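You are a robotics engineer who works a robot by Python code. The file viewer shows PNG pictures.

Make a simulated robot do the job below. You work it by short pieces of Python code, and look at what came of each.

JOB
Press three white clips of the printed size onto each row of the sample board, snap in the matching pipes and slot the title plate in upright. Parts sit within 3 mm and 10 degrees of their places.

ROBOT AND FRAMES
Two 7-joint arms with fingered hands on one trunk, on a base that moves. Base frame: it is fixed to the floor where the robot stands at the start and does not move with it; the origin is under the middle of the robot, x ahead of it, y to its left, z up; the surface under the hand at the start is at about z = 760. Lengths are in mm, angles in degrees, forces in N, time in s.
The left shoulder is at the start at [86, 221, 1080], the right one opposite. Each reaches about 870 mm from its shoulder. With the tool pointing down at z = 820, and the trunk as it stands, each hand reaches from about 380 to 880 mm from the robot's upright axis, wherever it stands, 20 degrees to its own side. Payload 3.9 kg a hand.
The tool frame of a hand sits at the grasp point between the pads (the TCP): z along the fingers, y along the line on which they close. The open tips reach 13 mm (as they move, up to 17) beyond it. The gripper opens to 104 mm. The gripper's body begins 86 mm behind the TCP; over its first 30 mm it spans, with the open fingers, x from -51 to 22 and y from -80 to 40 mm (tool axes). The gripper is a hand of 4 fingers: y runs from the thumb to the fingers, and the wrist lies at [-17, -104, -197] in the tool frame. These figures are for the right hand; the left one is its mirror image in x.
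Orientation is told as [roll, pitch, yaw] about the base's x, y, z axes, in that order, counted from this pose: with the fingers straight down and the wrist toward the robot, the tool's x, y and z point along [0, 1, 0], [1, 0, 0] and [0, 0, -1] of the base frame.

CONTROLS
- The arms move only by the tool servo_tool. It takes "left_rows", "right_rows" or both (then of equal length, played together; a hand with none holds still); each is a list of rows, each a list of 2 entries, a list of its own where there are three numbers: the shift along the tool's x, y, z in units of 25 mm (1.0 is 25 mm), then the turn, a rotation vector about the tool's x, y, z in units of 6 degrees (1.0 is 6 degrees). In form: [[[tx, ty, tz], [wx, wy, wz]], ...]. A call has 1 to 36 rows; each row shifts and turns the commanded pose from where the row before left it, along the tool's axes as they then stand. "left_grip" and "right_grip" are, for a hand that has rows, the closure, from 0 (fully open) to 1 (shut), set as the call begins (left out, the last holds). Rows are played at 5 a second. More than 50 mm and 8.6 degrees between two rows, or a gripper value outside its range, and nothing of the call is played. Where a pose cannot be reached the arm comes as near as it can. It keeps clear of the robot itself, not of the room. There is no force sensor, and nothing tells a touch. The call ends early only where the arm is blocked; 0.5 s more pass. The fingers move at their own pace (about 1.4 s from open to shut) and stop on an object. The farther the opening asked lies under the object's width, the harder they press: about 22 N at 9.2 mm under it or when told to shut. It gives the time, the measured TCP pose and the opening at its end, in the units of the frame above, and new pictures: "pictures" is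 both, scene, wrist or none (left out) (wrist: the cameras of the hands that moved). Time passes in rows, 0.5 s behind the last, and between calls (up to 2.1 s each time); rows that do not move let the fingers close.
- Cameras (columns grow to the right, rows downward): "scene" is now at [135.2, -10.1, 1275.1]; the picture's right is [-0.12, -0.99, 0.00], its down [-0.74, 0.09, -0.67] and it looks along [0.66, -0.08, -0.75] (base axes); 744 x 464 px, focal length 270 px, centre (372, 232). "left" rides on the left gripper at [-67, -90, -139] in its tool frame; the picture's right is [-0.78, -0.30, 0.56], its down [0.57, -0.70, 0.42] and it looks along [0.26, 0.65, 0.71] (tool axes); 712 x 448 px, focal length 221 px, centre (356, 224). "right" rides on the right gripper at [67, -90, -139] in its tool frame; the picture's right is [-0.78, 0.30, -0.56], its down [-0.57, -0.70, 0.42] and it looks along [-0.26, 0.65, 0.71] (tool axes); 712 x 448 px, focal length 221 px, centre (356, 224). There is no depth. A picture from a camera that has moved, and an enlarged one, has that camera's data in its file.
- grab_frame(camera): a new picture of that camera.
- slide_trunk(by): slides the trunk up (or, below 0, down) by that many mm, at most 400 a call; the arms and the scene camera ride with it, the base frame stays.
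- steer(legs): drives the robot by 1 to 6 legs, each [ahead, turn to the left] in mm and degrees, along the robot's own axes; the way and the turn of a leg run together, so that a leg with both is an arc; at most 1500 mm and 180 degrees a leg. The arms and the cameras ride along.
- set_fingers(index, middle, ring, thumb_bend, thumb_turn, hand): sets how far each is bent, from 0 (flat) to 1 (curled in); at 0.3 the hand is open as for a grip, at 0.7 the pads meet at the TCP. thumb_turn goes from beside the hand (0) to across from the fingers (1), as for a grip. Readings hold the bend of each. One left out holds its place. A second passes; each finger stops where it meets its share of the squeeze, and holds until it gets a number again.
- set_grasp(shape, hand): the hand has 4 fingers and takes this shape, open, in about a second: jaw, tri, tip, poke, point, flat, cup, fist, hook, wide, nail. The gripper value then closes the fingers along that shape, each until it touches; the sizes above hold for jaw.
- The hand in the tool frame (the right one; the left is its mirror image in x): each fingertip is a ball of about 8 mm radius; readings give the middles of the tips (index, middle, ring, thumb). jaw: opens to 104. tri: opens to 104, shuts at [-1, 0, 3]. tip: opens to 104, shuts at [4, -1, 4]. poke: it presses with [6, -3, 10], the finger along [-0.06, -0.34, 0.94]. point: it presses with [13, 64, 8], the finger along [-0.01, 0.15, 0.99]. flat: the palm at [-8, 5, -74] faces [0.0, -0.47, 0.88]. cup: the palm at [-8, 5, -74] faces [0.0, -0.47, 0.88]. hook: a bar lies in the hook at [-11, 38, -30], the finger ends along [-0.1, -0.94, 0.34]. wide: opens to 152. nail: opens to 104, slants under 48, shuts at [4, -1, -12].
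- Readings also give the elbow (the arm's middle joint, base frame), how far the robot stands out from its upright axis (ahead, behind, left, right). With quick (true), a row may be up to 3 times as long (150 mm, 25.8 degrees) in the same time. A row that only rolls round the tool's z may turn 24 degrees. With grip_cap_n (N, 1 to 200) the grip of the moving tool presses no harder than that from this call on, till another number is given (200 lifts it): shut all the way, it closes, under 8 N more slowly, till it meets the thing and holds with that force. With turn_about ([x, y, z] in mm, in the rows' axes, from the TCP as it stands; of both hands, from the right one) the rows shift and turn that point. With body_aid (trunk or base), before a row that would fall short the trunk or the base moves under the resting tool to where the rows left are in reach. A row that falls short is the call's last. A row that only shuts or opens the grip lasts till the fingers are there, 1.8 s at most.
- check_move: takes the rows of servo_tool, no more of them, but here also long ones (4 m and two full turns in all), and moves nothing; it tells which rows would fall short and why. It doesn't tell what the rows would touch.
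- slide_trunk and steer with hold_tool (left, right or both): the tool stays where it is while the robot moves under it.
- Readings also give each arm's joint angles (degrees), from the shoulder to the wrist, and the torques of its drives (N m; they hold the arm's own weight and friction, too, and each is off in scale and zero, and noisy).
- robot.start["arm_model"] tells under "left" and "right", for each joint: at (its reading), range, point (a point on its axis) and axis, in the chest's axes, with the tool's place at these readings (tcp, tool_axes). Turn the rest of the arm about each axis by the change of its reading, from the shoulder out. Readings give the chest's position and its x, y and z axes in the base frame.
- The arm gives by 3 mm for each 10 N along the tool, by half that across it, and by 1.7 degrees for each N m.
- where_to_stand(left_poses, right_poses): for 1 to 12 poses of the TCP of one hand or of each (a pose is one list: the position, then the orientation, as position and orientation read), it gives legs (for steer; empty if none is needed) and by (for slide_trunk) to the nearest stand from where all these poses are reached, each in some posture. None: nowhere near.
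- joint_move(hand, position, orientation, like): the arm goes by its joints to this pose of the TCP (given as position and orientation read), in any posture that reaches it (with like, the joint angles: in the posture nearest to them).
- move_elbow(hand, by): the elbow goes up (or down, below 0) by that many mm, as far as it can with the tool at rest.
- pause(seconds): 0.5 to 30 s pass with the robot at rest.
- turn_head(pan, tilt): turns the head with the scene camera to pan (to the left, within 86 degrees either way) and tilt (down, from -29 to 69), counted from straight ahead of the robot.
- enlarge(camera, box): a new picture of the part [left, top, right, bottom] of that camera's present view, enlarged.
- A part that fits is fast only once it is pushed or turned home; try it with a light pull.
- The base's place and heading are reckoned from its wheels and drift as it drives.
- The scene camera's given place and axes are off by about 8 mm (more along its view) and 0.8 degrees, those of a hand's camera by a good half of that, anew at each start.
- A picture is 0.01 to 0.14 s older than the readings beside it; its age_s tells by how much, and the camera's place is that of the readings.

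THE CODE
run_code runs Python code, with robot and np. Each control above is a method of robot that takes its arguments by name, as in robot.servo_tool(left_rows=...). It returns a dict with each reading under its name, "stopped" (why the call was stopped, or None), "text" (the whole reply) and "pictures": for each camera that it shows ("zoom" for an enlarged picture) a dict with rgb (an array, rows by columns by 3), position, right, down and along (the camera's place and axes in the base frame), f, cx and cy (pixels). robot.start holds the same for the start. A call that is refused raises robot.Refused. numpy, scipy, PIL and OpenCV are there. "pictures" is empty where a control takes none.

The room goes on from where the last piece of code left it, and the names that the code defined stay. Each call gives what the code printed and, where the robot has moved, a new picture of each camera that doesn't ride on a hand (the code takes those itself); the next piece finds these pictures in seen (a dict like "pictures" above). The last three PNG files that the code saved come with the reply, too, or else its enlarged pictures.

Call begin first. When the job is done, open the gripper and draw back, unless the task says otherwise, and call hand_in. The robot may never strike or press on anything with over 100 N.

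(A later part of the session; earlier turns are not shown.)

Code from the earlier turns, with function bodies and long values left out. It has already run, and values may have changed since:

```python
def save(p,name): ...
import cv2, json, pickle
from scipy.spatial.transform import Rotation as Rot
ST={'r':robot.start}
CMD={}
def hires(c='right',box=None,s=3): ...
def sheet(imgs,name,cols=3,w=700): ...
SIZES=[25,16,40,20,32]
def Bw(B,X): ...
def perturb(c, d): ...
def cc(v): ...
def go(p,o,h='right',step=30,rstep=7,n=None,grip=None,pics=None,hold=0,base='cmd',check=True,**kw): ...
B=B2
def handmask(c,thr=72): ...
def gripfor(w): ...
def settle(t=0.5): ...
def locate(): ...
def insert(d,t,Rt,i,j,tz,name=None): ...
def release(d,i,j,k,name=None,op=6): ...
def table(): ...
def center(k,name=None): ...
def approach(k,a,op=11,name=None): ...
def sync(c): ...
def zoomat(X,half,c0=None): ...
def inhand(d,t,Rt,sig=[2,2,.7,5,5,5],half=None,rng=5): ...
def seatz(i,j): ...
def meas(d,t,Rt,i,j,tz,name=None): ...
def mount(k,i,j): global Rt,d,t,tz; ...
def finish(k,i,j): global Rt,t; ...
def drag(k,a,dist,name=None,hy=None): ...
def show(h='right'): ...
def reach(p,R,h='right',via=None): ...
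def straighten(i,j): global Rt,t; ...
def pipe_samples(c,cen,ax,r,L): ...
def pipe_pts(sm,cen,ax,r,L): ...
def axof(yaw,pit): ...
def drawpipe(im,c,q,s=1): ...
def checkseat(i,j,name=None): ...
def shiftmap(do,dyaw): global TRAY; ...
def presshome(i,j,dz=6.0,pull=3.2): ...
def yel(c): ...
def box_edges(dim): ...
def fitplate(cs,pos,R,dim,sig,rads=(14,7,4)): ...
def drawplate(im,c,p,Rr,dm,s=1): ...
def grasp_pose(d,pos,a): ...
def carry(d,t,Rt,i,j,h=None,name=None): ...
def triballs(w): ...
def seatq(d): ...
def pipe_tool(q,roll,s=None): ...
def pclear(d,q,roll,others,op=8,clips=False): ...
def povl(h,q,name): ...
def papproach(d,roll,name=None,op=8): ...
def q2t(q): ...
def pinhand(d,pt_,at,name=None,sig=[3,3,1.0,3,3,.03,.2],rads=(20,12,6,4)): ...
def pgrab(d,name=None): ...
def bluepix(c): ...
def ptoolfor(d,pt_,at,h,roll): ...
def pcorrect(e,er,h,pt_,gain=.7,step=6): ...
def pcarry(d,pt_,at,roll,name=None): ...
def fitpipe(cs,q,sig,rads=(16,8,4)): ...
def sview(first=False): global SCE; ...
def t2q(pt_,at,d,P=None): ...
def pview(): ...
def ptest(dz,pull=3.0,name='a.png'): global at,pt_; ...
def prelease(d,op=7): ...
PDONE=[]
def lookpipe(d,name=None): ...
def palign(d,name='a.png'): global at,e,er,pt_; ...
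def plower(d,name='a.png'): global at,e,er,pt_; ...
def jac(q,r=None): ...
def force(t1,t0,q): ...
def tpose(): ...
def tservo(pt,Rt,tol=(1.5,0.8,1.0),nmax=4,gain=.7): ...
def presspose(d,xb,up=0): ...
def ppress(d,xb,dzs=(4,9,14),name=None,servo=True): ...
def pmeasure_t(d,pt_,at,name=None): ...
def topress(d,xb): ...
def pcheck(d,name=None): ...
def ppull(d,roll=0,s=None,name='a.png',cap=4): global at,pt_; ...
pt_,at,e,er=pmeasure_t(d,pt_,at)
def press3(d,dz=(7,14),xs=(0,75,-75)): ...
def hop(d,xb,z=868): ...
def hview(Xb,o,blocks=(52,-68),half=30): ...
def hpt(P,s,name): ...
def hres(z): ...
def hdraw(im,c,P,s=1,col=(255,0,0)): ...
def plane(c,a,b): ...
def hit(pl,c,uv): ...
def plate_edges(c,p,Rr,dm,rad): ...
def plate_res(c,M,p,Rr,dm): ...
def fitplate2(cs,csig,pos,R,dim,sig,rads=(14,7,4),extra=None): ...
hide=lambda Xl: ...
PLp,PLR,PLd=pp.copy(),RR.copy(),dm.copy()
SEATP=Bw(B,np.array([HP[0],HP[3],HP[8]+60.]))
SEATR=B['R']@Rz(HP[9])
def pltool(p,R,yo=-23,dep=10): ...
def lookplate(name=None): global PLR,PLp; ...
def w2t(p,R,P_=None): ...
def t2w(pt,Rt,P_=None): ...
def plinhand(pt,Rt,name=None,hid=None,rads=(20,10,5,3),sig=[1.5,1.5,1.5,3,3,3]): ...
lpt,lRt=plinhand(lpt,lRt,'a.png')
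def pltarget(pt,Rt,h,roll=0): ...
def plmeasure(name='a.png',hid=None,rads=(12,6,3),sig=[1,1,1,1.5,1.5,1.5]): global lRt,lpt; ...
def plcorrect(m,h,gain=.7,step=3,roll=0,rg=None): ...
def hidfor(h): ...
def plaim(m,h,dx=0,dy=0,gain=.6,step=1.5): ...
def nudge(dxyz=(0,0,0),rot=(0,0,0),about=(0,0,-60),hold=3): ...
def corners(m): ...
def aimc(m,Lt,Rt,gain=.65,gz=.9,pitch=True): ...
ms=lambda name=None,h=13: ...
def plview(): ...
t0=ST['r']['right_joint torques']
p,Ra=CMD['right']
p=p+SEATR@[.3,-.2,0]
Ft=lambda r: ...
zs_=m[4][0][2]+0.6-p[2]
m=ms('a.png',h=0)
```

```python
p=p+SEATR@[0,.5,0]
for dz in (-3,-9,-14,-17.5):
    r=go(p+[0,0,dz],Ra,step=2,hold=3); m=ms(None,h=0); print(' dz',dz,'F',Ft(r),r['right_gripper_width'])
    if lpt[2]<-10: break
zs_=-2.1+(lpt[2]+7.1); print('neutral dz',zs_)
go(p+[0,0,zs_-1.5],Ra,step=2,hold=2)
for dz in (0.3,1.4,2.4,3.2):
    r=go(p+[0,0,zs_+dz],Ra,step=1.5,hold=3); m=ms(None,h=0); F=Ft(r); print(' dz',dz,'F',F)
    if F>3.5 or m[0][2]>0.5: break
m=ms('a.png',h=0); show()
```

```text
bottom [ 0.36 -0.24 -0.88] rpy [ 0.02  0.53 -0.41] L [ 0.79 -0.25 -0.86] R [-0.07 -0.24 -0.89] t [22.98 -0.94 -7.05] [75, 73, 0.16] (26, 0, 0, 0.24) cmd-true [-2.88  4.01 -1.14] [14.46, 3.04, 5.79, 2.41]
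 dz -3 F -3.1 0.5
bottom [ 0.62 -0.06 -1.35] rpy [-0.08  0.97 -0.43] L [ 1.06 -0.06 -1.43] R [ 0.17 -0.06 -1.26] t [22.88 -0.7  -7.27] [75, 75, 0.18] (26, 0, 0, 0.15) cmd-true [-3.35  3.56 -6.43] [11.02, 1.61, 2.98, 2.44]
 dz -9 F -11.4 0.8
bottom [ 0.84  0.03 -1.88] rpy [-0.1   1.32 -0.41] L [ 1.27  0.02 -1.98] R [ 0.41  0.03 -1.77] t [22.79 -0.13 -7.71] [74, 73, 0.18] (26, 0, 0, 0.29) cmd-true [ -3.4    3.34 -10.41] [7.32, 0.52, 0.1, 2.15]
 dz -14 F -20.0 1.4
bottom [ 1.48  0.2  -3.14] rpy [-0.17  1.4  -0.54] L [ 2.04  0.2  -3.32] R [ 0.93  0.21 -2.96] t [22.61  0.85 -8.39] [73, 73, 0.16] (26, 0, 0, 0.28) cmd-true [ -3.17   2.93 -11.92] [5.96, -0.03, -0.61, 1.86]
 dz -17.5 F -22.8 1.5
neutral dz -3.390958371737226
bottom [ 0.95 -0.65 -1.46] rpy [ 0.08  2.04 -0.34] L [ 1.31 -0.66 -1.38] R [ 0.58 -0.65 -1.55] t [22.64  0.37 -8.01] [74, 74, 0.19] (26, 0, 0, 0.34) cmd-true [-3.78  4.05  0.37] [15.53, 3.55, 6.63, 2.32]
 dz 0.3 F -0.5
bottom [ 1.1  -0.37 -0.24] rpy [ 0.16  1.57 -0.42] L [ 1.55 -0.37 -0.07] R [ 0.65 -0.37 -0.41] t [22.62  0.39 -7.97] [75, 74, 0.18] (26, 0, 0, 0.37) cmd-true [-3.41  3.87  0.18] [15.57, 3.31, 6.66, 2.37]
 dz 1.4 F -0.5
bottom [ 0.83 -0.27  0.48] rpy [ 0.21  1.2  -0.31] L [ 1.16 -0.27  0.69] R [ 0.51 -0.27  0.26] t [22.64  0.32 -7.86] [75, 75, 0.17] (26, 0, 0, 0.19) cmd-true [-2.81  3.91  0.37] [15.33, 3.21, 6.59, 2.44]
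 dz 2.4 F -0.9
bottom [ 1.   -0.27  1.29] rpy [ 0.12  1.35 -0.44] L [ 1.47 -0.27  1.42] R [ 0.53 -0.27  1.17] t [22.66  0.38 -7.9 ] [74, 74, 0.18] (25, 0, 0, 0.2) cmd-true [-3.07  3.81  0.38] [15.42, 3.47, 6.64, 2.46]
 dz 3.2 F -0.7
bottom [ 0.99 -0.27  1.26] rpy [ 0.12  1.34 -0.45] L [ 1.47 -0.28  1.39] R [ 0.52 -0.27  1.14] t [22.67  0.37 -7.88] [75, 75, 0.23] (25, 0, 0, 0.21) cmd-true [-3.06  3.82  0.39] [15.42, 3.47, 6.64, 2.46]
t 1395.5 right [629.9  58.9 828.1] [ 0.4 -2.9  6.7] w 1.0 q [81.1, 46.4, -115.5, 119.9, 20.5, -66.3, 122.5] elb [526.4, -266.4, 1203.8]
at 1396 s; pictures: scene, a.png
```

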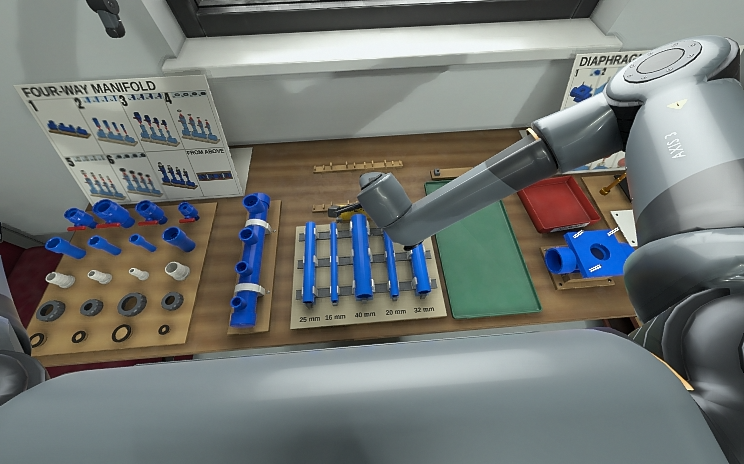

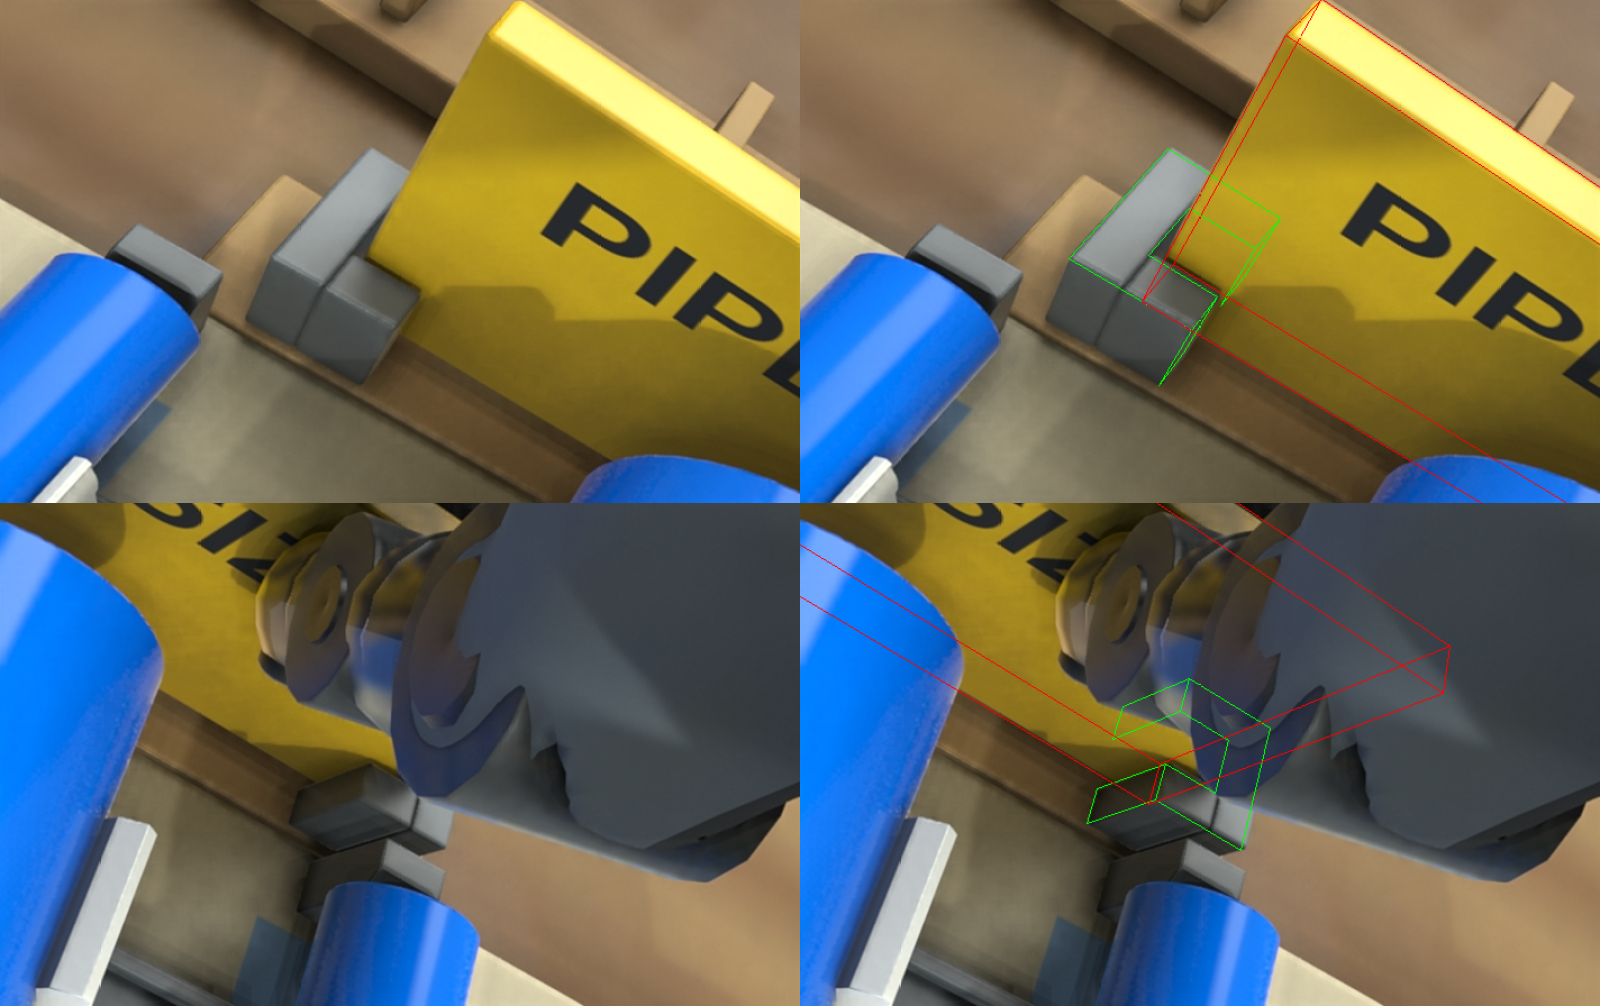

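```python
nudge((-0.4,0,-3.2),(0,-0.5,0.2)); m=ms(None,h=0)
p,Ra=CMD['right']; r=go(p,Ra,grip=gripfor(14),hold=5); print(r['right_gripper_width'],r['right_fingertips'])
go(p+[0,0,10],Ra,step=3); go(p+[0,0,35],Ra,step=7); go(p+[0,0,70],[0,0,7.3],hold=2); settle(1); show()
def plcheck(name=None):
    h=plview(); h['hide']=hidfor(0); x,hc,li=locate(); hh=dict(h); hh.update({k:v for k,v in perturb(h,x).items() if k in('position','right','down','along')}); return hh
v1=plcheck(); go(Bw(B,np.array([175,-35,115.])),[0,0,60],hold=2); go(Bw(B,np.array([205,-35,105.])),[0,0,97.3],hold=2); settle(1); show(); v2=plcheck()
cs_=[.4,.4,.4,.08,.08,.08]
pf,Rf,_,cs,cx_,info=fitplate2([v1,v2],[cs_,cs_],SEATP,SEATR,PLd,[2,2,2,2,3,2,.01,.01,.01],rads=(16,8,4))
print('top',(pf-SEATP)@SEATR,'bottom',(pf+Rf@[0,0,-60.]-SEATP+[0,0,60])@SEATR,Rot.from_matrix(SEATR.T@Rf).as_euler('xyz',degrees=True),info,cx_.round(2))
ims=[]
for h in cs:
    im=np.array(h['rgb']); drawplate(im,h,pf,Rf,PLd); ims.append(im)
sheet(ims,'c.png',cols=2,w=1000)
```

```text
bottom [ 0.92 -0.5  -1.97] rpy [0.47 0.42 0.02] L [ 0.9  -0.5  -1.47] R [ 0.94 -0.49 -2.47] t [22.59  0.34 -7.77] [75, 75, 0.2] (26, 0, 0, 0.3) cmd-true [-2.98  4.35  0.29] [14.76, 2.76, 6.39, 2.54]
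12.2 [[8.7, 15.1, 3.9], [-10.5, 14.2, 3.7], [-29.7, -7.6, -53.8], [0.4, -15.5, 2.9]]
t 1403.3 right [628.5  59.3 893.5] [ 0.4 -0.2  7.6] w 12.2 q [86.2, 52.1, -110.6, 126.6, 30.7, -66.6, 115.3] elb [519.4, -284.9, 1249.7]
t 1408.3 right [714.8  61.9 880.2] [-0.2 -0.2 97.6] w 12.2 q [104.5, 37.4, -143.2, 82.1, 23.7, 35.6, 62.8] elb [531.4, -201.3, 1302.6]
top [ 0.02 -0.62 -0.06] bottom [-0.09 -0.76 -0.06] [-0.13  0.1  -0.14] {'n': 246, 'inl': 240, 'med': 0.24} [[-0.15  0.07  0.13  0.01 -0.03 -0.03]
 [ 0.14 -0.04 -0.13 -0.    0.03  0.03]]
at 1408 s; pictures: scene, c.png
```

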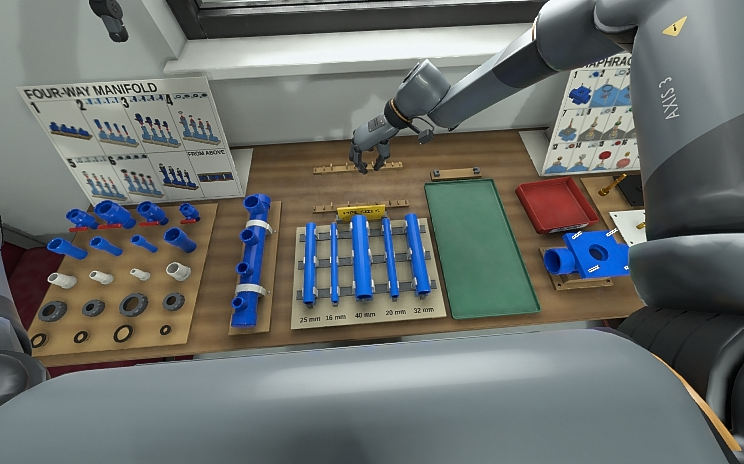

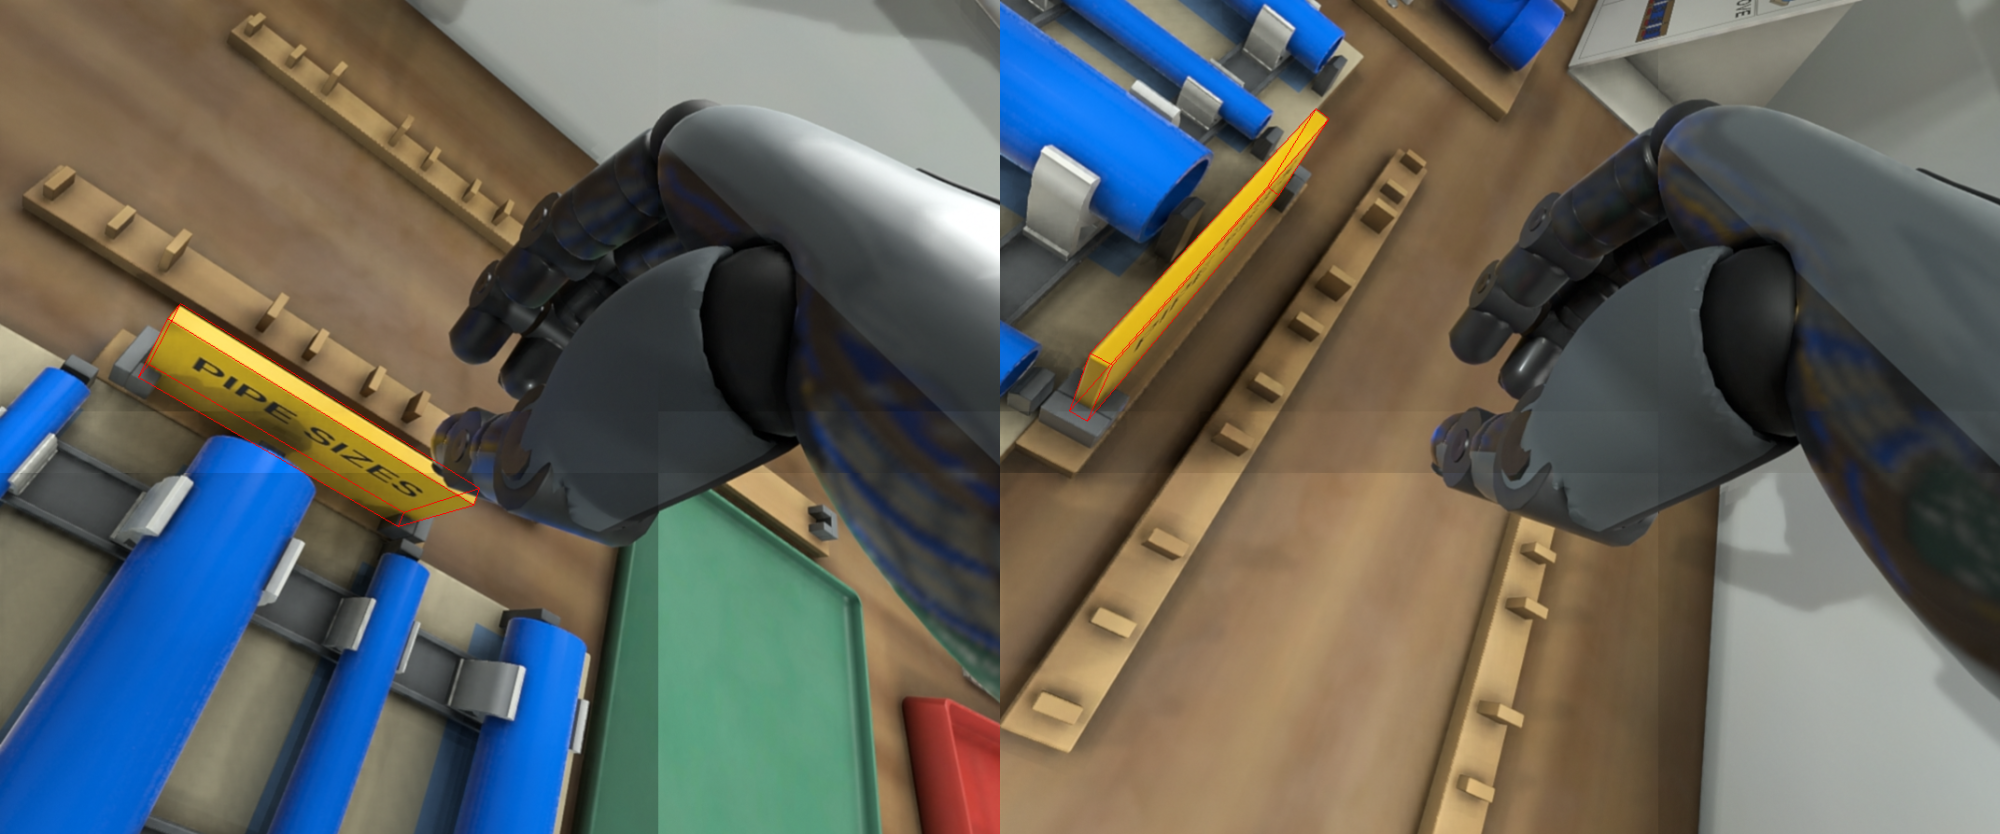

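```python
go(Bw(B,np.array([205,-35,125.])),[0,0,97.3])
for dd in (16,20,32,40):
    print(dd,[(roll,pclear(dd,seatq(dd),roll,{k:seatq(k) for k in PDONE if k!=dd},clips=True)) for roll in (-16,-12,-8,-4,0,4,8,12)])
p=seatq(40)[:3]; go([p[0]-20,p[1],899],[0,0,97.3]); show()
```

```text
16 [(-16, (-3.0, 25)), (-12, (-0.3, 25)), (-8, (2.3, 25)), (-4, (4.7, 25)), (0, (4.6, 40)), (4, (2.0, 40)), (8, (-1.2, 40)), (12, (-4.4, 40))]
20 [(-16, (-9.0, (1, 2))), (-12, (-8.5, (1, 2))), (-8, (-5.1, (1, 2))), (-4, (-1.4, (1, 2))), (0, (2.4, (1, 2))), (4, (4.9, 32)), (8, (2.9, 32)), (12, (0.3, 32))]
32 [(-16, (9.7, 20)), (-12, (11.3, 20)), (-8, (12.2, (1, 4))), (-4, (12.3, (1, 4))), (0, (12.4, (1, 4))), (4, (12.4, (1, 4))), (8, (12.4, (1, 4))), (12, (12.3, (1, 4)))]
40 [(-16, (9.1, (1, 2))), (-12, (10.5, (1, 2))), (-8, (11.9, (1, 2))), (-4, (12.0, (1, 2))), (0, (12.0, (1, 2))), (4, (12.0, (1, 2))), (8, (12.0, (1, 2))), (12, (11.9, (1, 2)))]
t 1411.0 right [487.8  66.3 900.7] [-0.6 -0.2 97.5] w 12.2 q [107.7, 56.9, -137.1, 129.4, -2.2, 1.5, 77.7] elb [496.0, -286.7, 1336.7]
at 1411 s; pictures: scene
```

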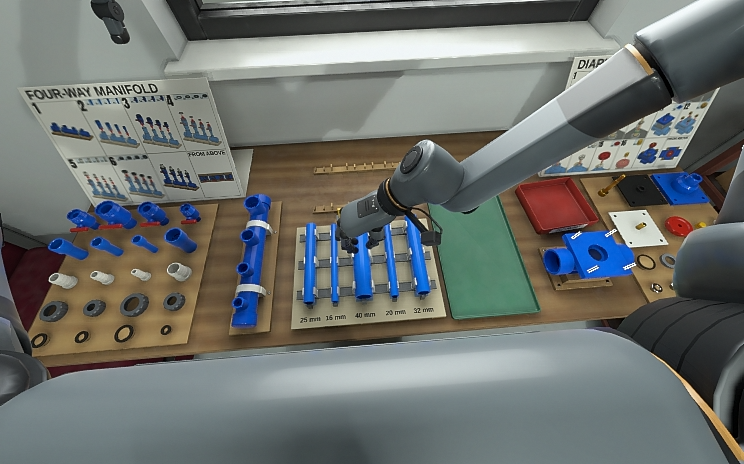

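```python
def ppull2(d,roll,cap=6.5,name=None):
    global pt_,at
    q=seatq(d); pg,Rg=pipe_tool(q,roll); up=d/2+24; o0=np.array([-2,3.2,0])
    p,Ra=CMD['right']; go([p[0],p[1],max(p[2],872)],Ra,step=15); go(np.array([pg[0],pg[1],872])+o0,Rg,grip=gripfor(d-2+8),step=20,hold=2)
    go(pg+[0,0,up]+o0,Rg,step=12,hold=3); tservo(pg+[0,0,up],Rg,tol=(2.5,1,1.5),nmax=3,gain=.55)
    go(CMD['right'][0]-[0,0,up],Rg,step=7,hold=3); P_=tservo(pg,Rg,tol=(2.5,1.0,1.5),nmax=3,gain=.5); off=CMD['right'][0]-P_[0]; t0=ST['r']['right_joint torques']
    r=go(*CMD['right'],grip=1.0,hold=8,grip_cap_n=cap); print(d,'w',r['right_gripper_width']); P_,li=tpose(); pt_,at=P_[1].T@(q[:3]-P_[0]),P_[1].T@axof(q[3],q[4])
    p,Ra=CMD['right']; ok=False; z0=P_[0][2]
    for k in range(6):
        if k: r=go(p+[0,0,k*0.8],Ra,n=1,hold=3)
        pt_,at,e2,er2=pmeasure_t(d,pt_,at,name); P_,li=tpose(); df=(CMD['right'][0]-P_[0]-off)[2]; F=force(r['right_joint torques'][:4],t0[:4],r['right_joint angles'])[1]
        print('   k',k,'defl',round(df,1),'Ftq',round(F,1),'rise',round(P_[0][2]-z0,1),r['right_gripper_width'])
        if e2[2]>1.2: break
        if k>=2 and (F>4.5 or df>2) or k==5: ok=True; break
    go(p+[0,0,1],Ra,n=1,hold=1)
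    go(p+[0,0,1],Ra,grip=gripfor(d-2+7),hold=4,grip_cap_n=200); go(p+[0,0,d/2+25],Ra,step=8); go([p[0],p[1],872],Ra,step=15)
    return ok
print('RESULT 40',ppull2(40,0)); show()
print('RESULT 16',ppull2(16,-2,name='a.png')); show()
```

```text
terr [-0.78  3.51 -0.37] (48, 0, 7)
  terr [-1.55  0.2  -1.28] (47, 0, 7)
  terr [-0.63 -0.83  0.63] (34, 0, 5)
40 w 34.0
pipe-seat [-0.05  0.14  0.13] yaw,pitch [0.02 0.07] t [-37.61  -1.13   1.34] [91, 73, 33, 15, 0.46] (33, 0, 5) (46, 0, 10) cmd-true [-2.99  4.98  0.86] [14.37, 2.42, 6.6]
   k 0 defl 0.4 Ftq 3.2 rise 0.3 34.0
pipe-seat [-0.11  0.09  0.19] yaw,pitch [0.03 0.04] t [-37.49  -1.26   1.41] [90, 68, 31, 13, 0.46] (33, 0, 5) (44, 0, 10) cmd-true [-3.04  4.89  1.52] [14.95, 2.53, 7.08]
   k 1 defl 1.1 Ftq 4.8 rise 0.4 34.0
pipe-seat [-0.16  0.11  0.2 ] yaw,pitch [0.04 0.04] t [-37.36  -1.28   1.73] [89, 72, 35, 17, 0.43] (33, 0, 5) (42, 0, 10) cmd-true [-3.11  4.84  1.95] [15.17, 2.71, 7.61]
   k 2 defl 1.5 Ftq 6.0 rise 0.8 33.9
RESULT 40 True
t 1426.1 right [466.1  68.7 870.7] [-0.4 -0.1 97.6] w 45.1 q [100.5, 55.0, -134.9, 129.9, -2.5, -4.4, 74.7] elb [509.3, -288.8, 1304.9]
  terr [-1.91  2.21  0.43] (33, 0, 5)
  terr [0.86 0.93 1.59] (33, 0, 5)
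  terr [ 2.28  1.33 -0.62] (33, 0, 5)
  terr [ 0.19 -0.41 -0.75] (21, 0, 4)
16 w 9.5
pipe-seat [-0.49 -0.16  0.51] yaw,pitch [ 0.06 -0.07] t [-37.52  -1.76   1.79] [110, 96, 42, 20, 0.41] (25, 0, 4) (34, 0, 10) cmd-true [-2.73  4.56  1.11] [14.65, 3.73, 5.02]
   k 0 defl 0.8 Ftq -1.2 rise -0.5 9.5
pipe-seat [-0.52 -0.15  0.45] yaw,pitch [-0.   -0.09] t [-37.48  -1.88   2.34] [111, 94, 41, 20, 0.43] (25, 0, 4) (33, 0, 10) cmd-true [-2.72  4.39  1.43] [15.09, 3.43, 5.69]
   k 1 defl 1.1 Ftq 0.5 rise -0.0 9.4
pipe-seat [-0.52 -0.2   0.5 ] yaw,pitch [ 0.03 -0.13] t [-37.49  -1.66   2.64] [110, 94, 41, 20, 0.41] (24, 0, 4) (33, 0, 10) cmd-true [-2.75  4.66  1.87] [14.84, 4.37, 5.33]
   k 2 defl 1.5 Ftq -0.1 rise 0.3 9.3
pipe-seat [-0.51 -0.15  0.42] yaw,pitch [-0.   -0.06] t [-37.38  -1.73   3.58] [110, 94, 42, 20, 0.37] (24, 0, 4) (34, 0, 10) cmd-true [-2.85  4.49  1.82] [15.47, 4.29, 6.46]
   k 3 defl 1.5 Ftq 2.7 rise 1.2 9.2
pipe-seat [-0.53 -0.17  0.53] yaw,pitch [ 0.01 -0.11] t [-37.25  -1.86   4.42] [108, 91, 41, 20, 0.39] (25, 0, 4) (34, 0, 10) cmd-true [-2.94  4.33  1.67] [16.1, 4.23, 6.7]
   k 4 defl 1.3 Ftq 4.0 rise 2.2 8.8
pipe-seat [-0.52 -0.09  0.45] yaw,pitch [-0.03 -0.12] t [-37.12  -1.81   5.47] [108, 91, 41, 20, 0.44] (23, 0, 4) (34, 0, 10) cmd-true [-3.07  4.27  1.49] [15.95, 3.93, 6.78]
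   k 5 defl 1.1 Ftq 3.7 rise 3.1 8.6
RESULT 16 True
t 1445.4 right [457.  137.4 870.8] [ 0.   1.9 97.8] w 19.3 q [105.2, 39.7, -130.7, 124.6, 4.8, -7.5, 82.4] elb [528.9, -207.0, 1311.1]
at 1445 s; pictures: scene, a.png
```

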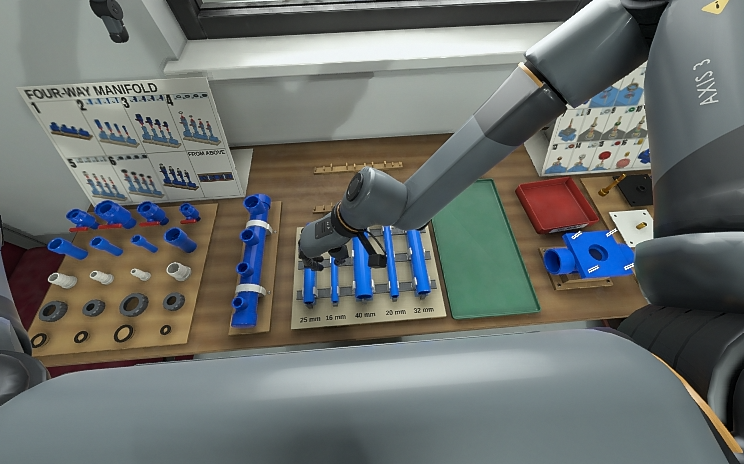

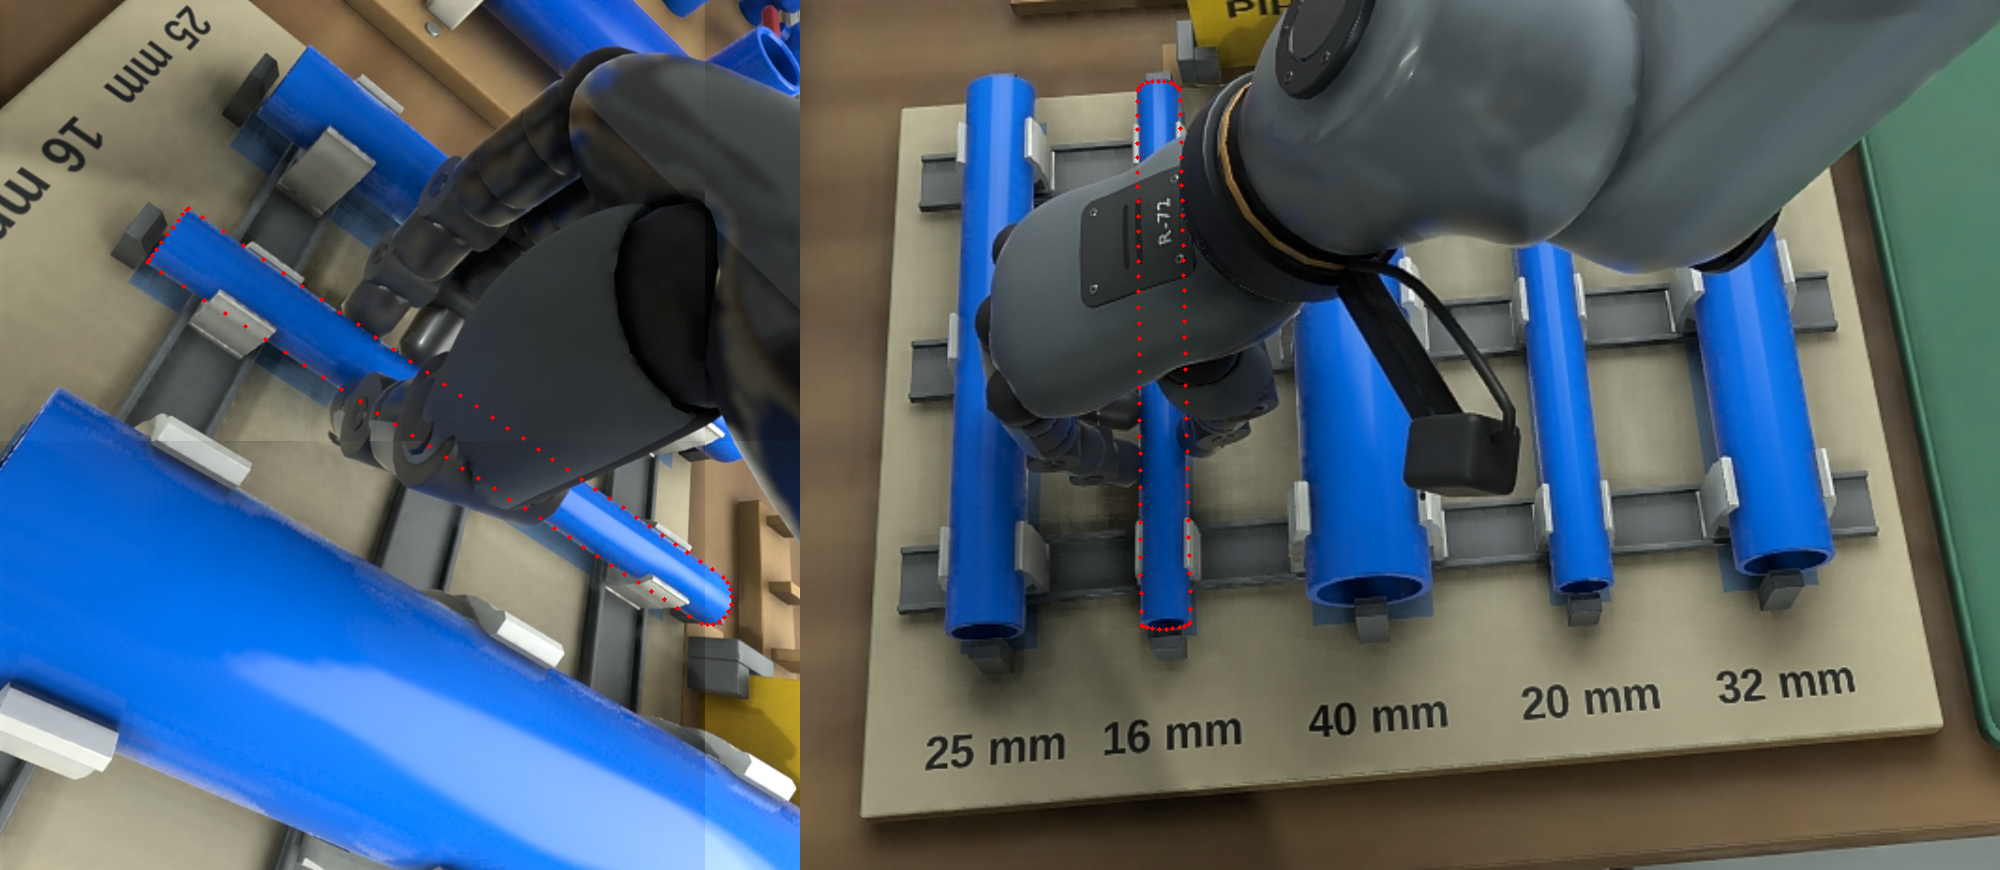

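```python
print('RESULT 20',ppull2(20,3,name='b.png')); show()
print('RESULT 32',ppull2(32,0,name='a.png')); show()
```

```text
terr [-0.22  2.38 -0.88] (53, 0, 5)
  terr [-1.   -0.23  2.22] (53, 0, 5)
  terr [-2.09  1.3   0.56] (54, 0, 5)
  terr [-0.26  0.18  0.61] (28, 0, 4)
20 w 15.0
pipe-seat [-0.41  0.    0.19] yaw,pitch [-0.02  0.05] t [-37.41  -0.72   1.23] [110, 95, 39, 19, 0.38] (33, 0, 4) (43, 0, 10) cmd-true [-3.05  4.66  1.63] [12.61, 3.94, 4.7]
   k 0 defl 0.3 Ftq 0.3 rise -0.1 15.0
pipe-seat [-0.38  0.01  0.12] yaw,pitch [-0.01  0.01] t [-37.38  -0.82   1.63] [110, 96, 39, 19, 0.36] (33, 0, 4) (43, 0, 10) cmd-true [-3.09  4.57  2.08] [13.05, 3.63, 5.23]
   k 1 defl 0.7 Ftq 1.9 rise 0.3 14.9
pipe-seat [-0.34  0.06  0.12] yaw,pitch [-0.03 -0.04] t [-37.69  -0.85   2.43] [111, 95, 39, 19, 0.34] (33, 0, 4) (43, 0, 10) cmd-true [-2.82  4.56  2.05] [12.82, 3.07, 5.37]
   k 2 defl 0.7 Ftq 2.7 rise 1.1 14.6
pipe-seat [-0.35  0.06  0.11] yaw,pitch [-0.03 -0.01] t [-37.56  -0.97   3.43] [111, 95, 39, 19, 0.39] (32, 0, 4) (43, 0, 10) cmd-true [-2.94  4.5   1.84] [13.37, 3.98, 5.61]
   k 3 defl 0.5 Ftq 3.7 rise 2.1 14.5
pipe-seat [-0.41  0.03  0.16] yaw,pitch [-0.06  0.03] t [-37.42  -1.05   4.26] [110, 93, 41, 21, 0.42] (32, 0, 4) (43, 0, 10) cmd-true [-3.01  4.49  1.76] [13.71, 3.41, 5.3]
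   k 4 defl 0.4 Ftq 2.8 rise 3.0 13.8
pipe-seat [-0.43  0.02  0.18] yaw,pitch [-0.05  0.04] t [-37.    -1.09   4.5 ] [108, 92, 40, 20, 0.46] (33, 0, 4) (43, 0, 10) cmd-true [-3.41  4.41  2.31] [14.29, 4.11, 6.13]
   k 5 defl 1.0 Ftq 4.5 rise 3.2 13.8
RESULT 20 True
t 1465.0 right [477.   -0.9 871.7] [ 0.  -3.2 97.6] w 24.0 q [97.8, 71.6, -140.1, 131.6, -8.4, 5.4, 66.0] elb [462.1, -360.6, 1300.5]
  terr [-1.28  1.25  2.29] (39, 0, 5)
  terr [0.13 0.79 0.21] (39, 0, 5)
  terr [-0.11  1.37  0.68] (25, 0, 3)
  terr [-1.53  0.92 -0.38] (26, 0, 3)
32 w 25.5
pipe-seat [-0.33 -0.   -0.04] yaw,pitch [0.09 0.06] t [-36.95  -0.73   2.19] [92, 82, 35, 18, 0.26] (30, 0, 3) (41, 0, 10) cmd-true [-3.69  4.84  1.96] [11.83, 4.0, 4.51]
   k 0 defl 0.7 Ftq 0.5 rise -0.6 25.5
pipe-seat [-0.3 -0.  -0. ] yaw,pitch [0.08 0.06] t [-37.27  -0.82   2.45] [91, 83, 36, 19, 0.26] (30, 0, 3) (40, 0, 10) cmd-true [-3.38  4.77  2.47] [11.52, 3.17, 4.33]
   k 1 defl 1.2 Ftq 0.7 rise -0.3 25.4
pipe-seat [-0.28  0.03 -0.03] yaw,pitch [0.07 0.05] t [-37.07  -0.79   2.96] [91, 83, 36, 19, 0.25] (30, 0, 3) (39, 0, 10) cmd-true [-3.6   4.75  2.76] [12.34, 3.57, 5.58]
   k 2 defl 1.5 Ftq 4.0 rise 0.1 25.0
pipe-seat [-0.33  0.03 -0.04] yaw,pitch [0.06 0.05] t [-36.88  -0.81   3.2 ] [94, 85, 36, 19, 0.24] (30, 0, 3) (39, 0, 10) cmd-true [-3.74  4.71  3.33] [12.88, 4.0, 6.02]
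   k 3 defl 2.1 Ftq 5.4 rise 0.4 25.1
RESULT 32 True
t 1481.7 right [485.1 -63.2 869.9] [-0.5 -0.1 97.6] w 37.5 q [88.5, 84.9, -130.5, 125.8, -44.5, 19.5, 92.7] elb [412.4, -410.8, 1286.7]
at 1482 s; pictures: scene, b.png, a.png
```

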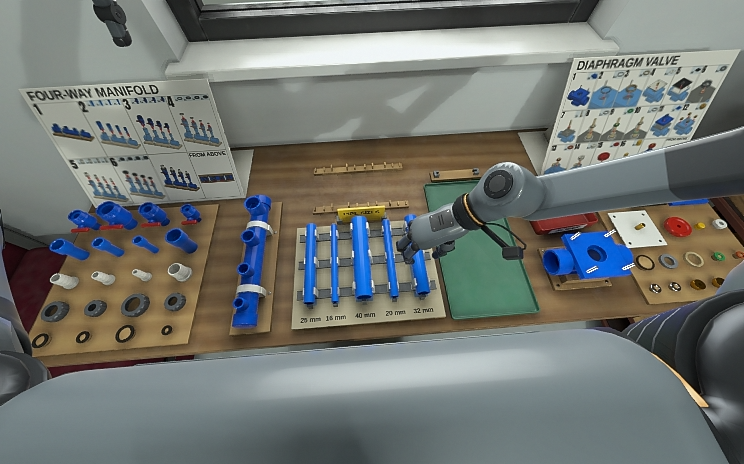

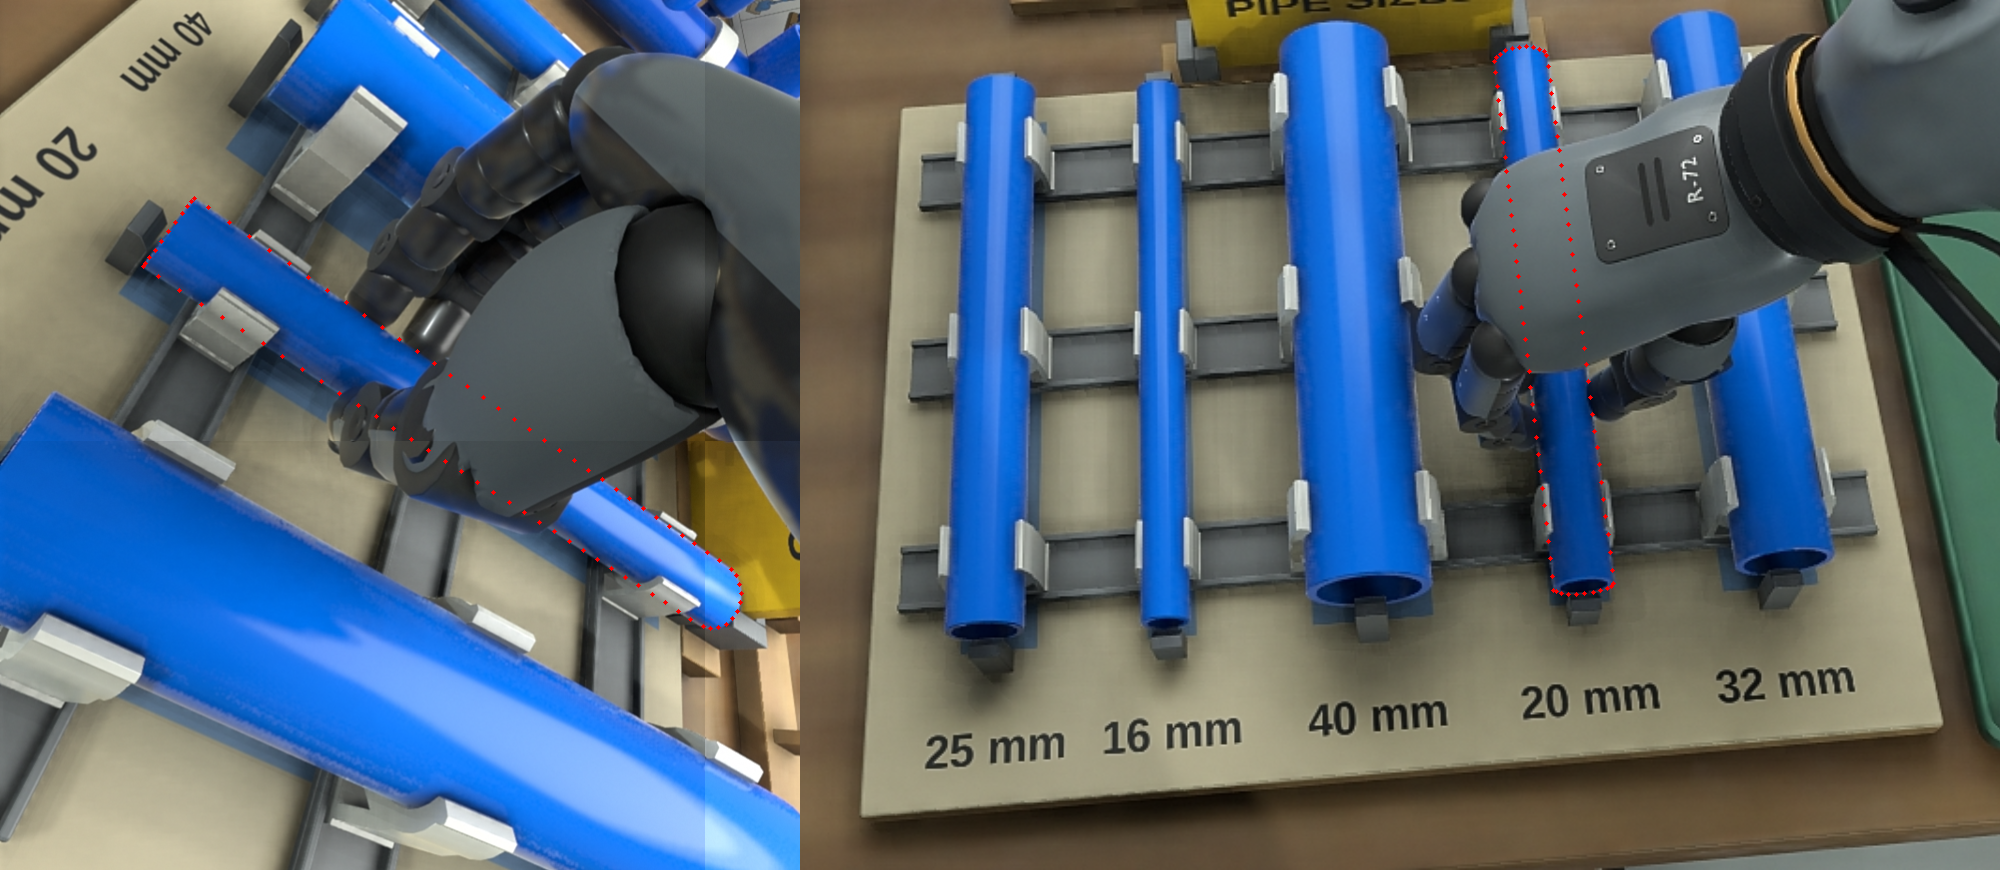

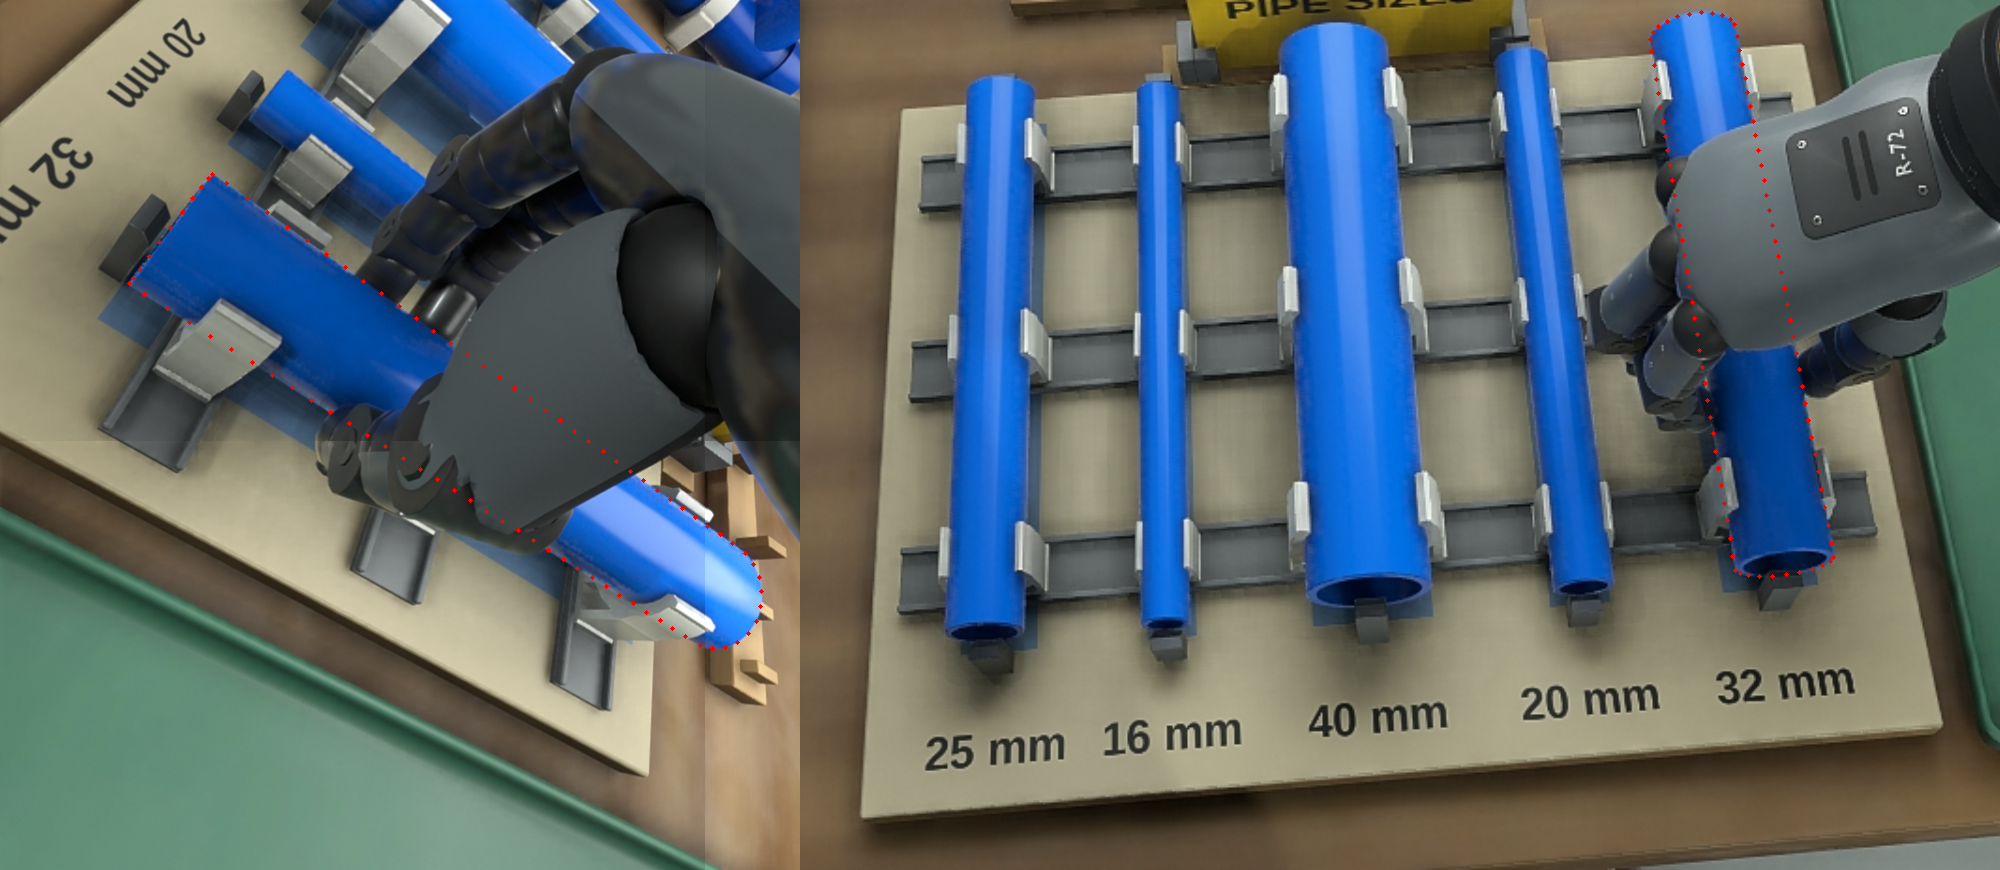

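```python
go([500,-75,920],[0,0,97.3],grip=0.0); settle(1.0)
x,hc,li=locate(); hh=perturb(cc(hires('right',[114,120,500,448],2)),x); hh['mask']=handmask(hh,45)&((hh['rgb'][...,2].astype(int)-hh['rgb'][...,0])<25)
tgt=[600,-230,1000]; print(reach(np.array(tgt,float),[0,0,60])); go(tgt,[0,0,60],hold=2); settle(2); show()
sc,sli=sview()
for dd in SIZES:
    s=seatq(dd); qw,info=fitpipe([hh,sc],s,[1.5,1.5,1.5,1.5,1.5,.03,.2],rads=(5,3)); print(dd,((qw[:3]-s[:3])@B['R']).round(1),(qw[3:5]-s[3:5]).round(2),info)
save(hires('scene',[275,190,465,340],5),'a.png'); print(ST['r']['left_position'],ST['r']['left_gripper_width'])
s0=robot.start['pictures']; print(s0.keys())
if 'scene' in s0: save(s0['scene'],'b.png')
```

```text
every row is in reach
t 1490.0 right [ 601.8 -234.1  997.4] [ 0.  -0.3 60.4] w 96.3 q [93.0, 117.3, -117.2, 115.9, -45.5, 41.5, 113.9] elb [261.2, -452.6, 1302.3]
25 [ 0.1 -0.3 -0. ] [ 0.03 -0.16] {'n': 117, 'inl': 102, 'ends': 25, 'near': 14, 'med': 0.31}
16 [-0.  -0.  -0.2] [ 0.01 -0.02] {'n': 141, 'inl': 120, 'ends': 38, 'near': 19, 'med': 0.43}
40 [-0.3  0.   0.1] [0.01 0.18] {'n': 126, 'inl': 109, 'ends': 26, 'near': 15, 'med': 0.38}
20 [ 0.   0.  -0.5] [-0.02 -0.06] {'n': 145, 'inl': 115, 'ends': 27, 'near': 16, 'med': 0.41}
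32 [-0.3 -0.  -0.5] [0.08 0.08] {'n': 129, 'inl': 117, 'ends': 29, 'near': 19, 'med': 0.22}
[633.5, 337.4, 1243.9] 103.6
dict_keys(['scene', 'right', 'left'])
at 1492 s; pictures: scene, a.png, b.png
```

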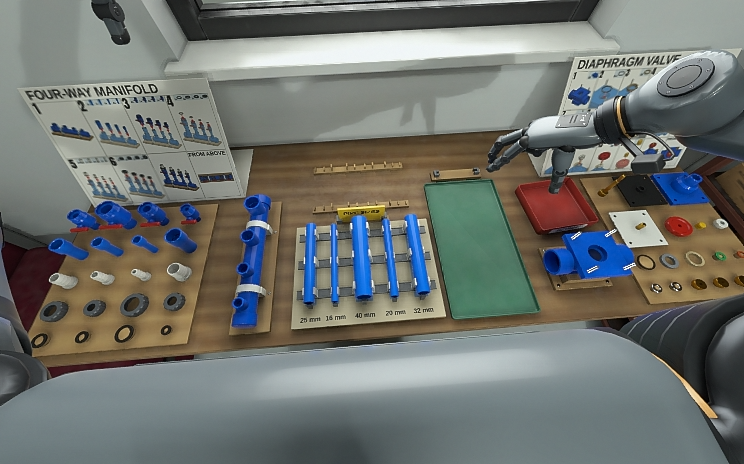

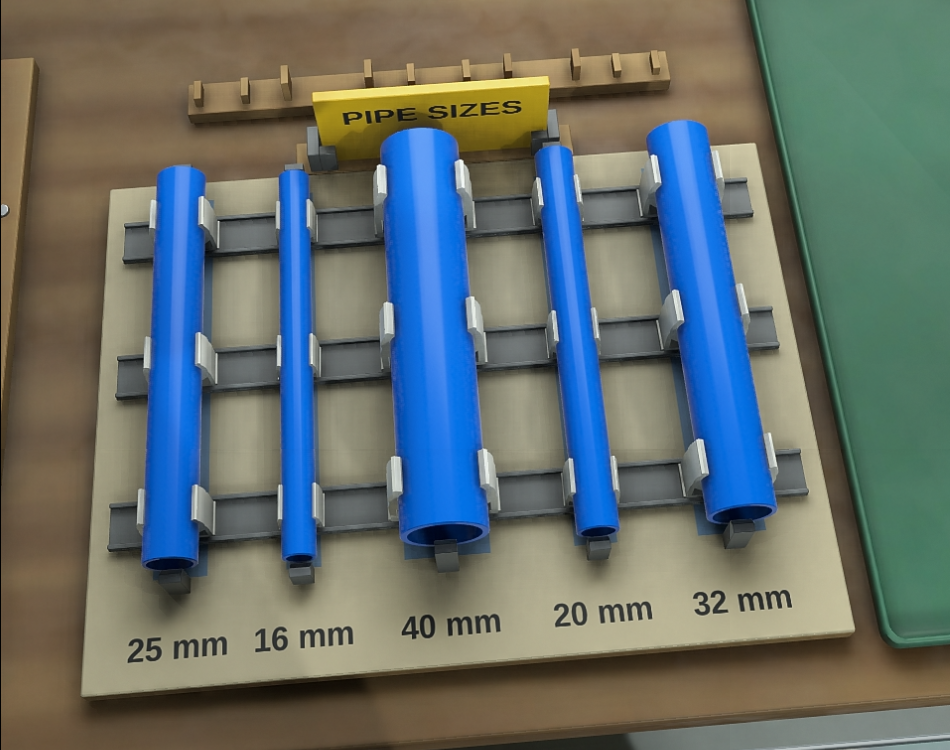

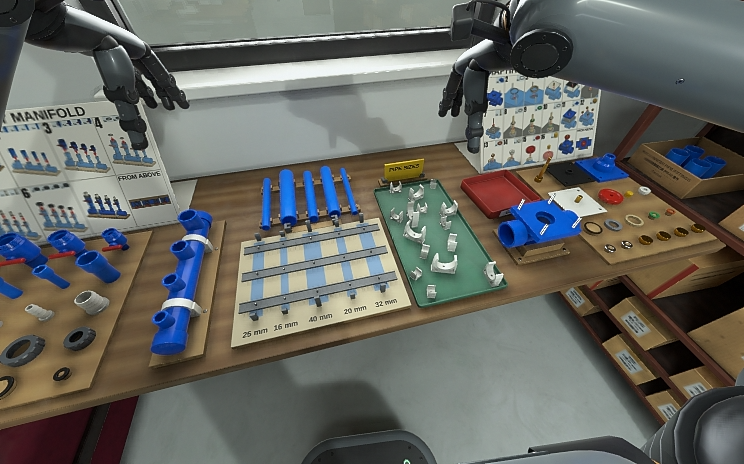

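Request:
hand_in()

```text
Handed in.
```

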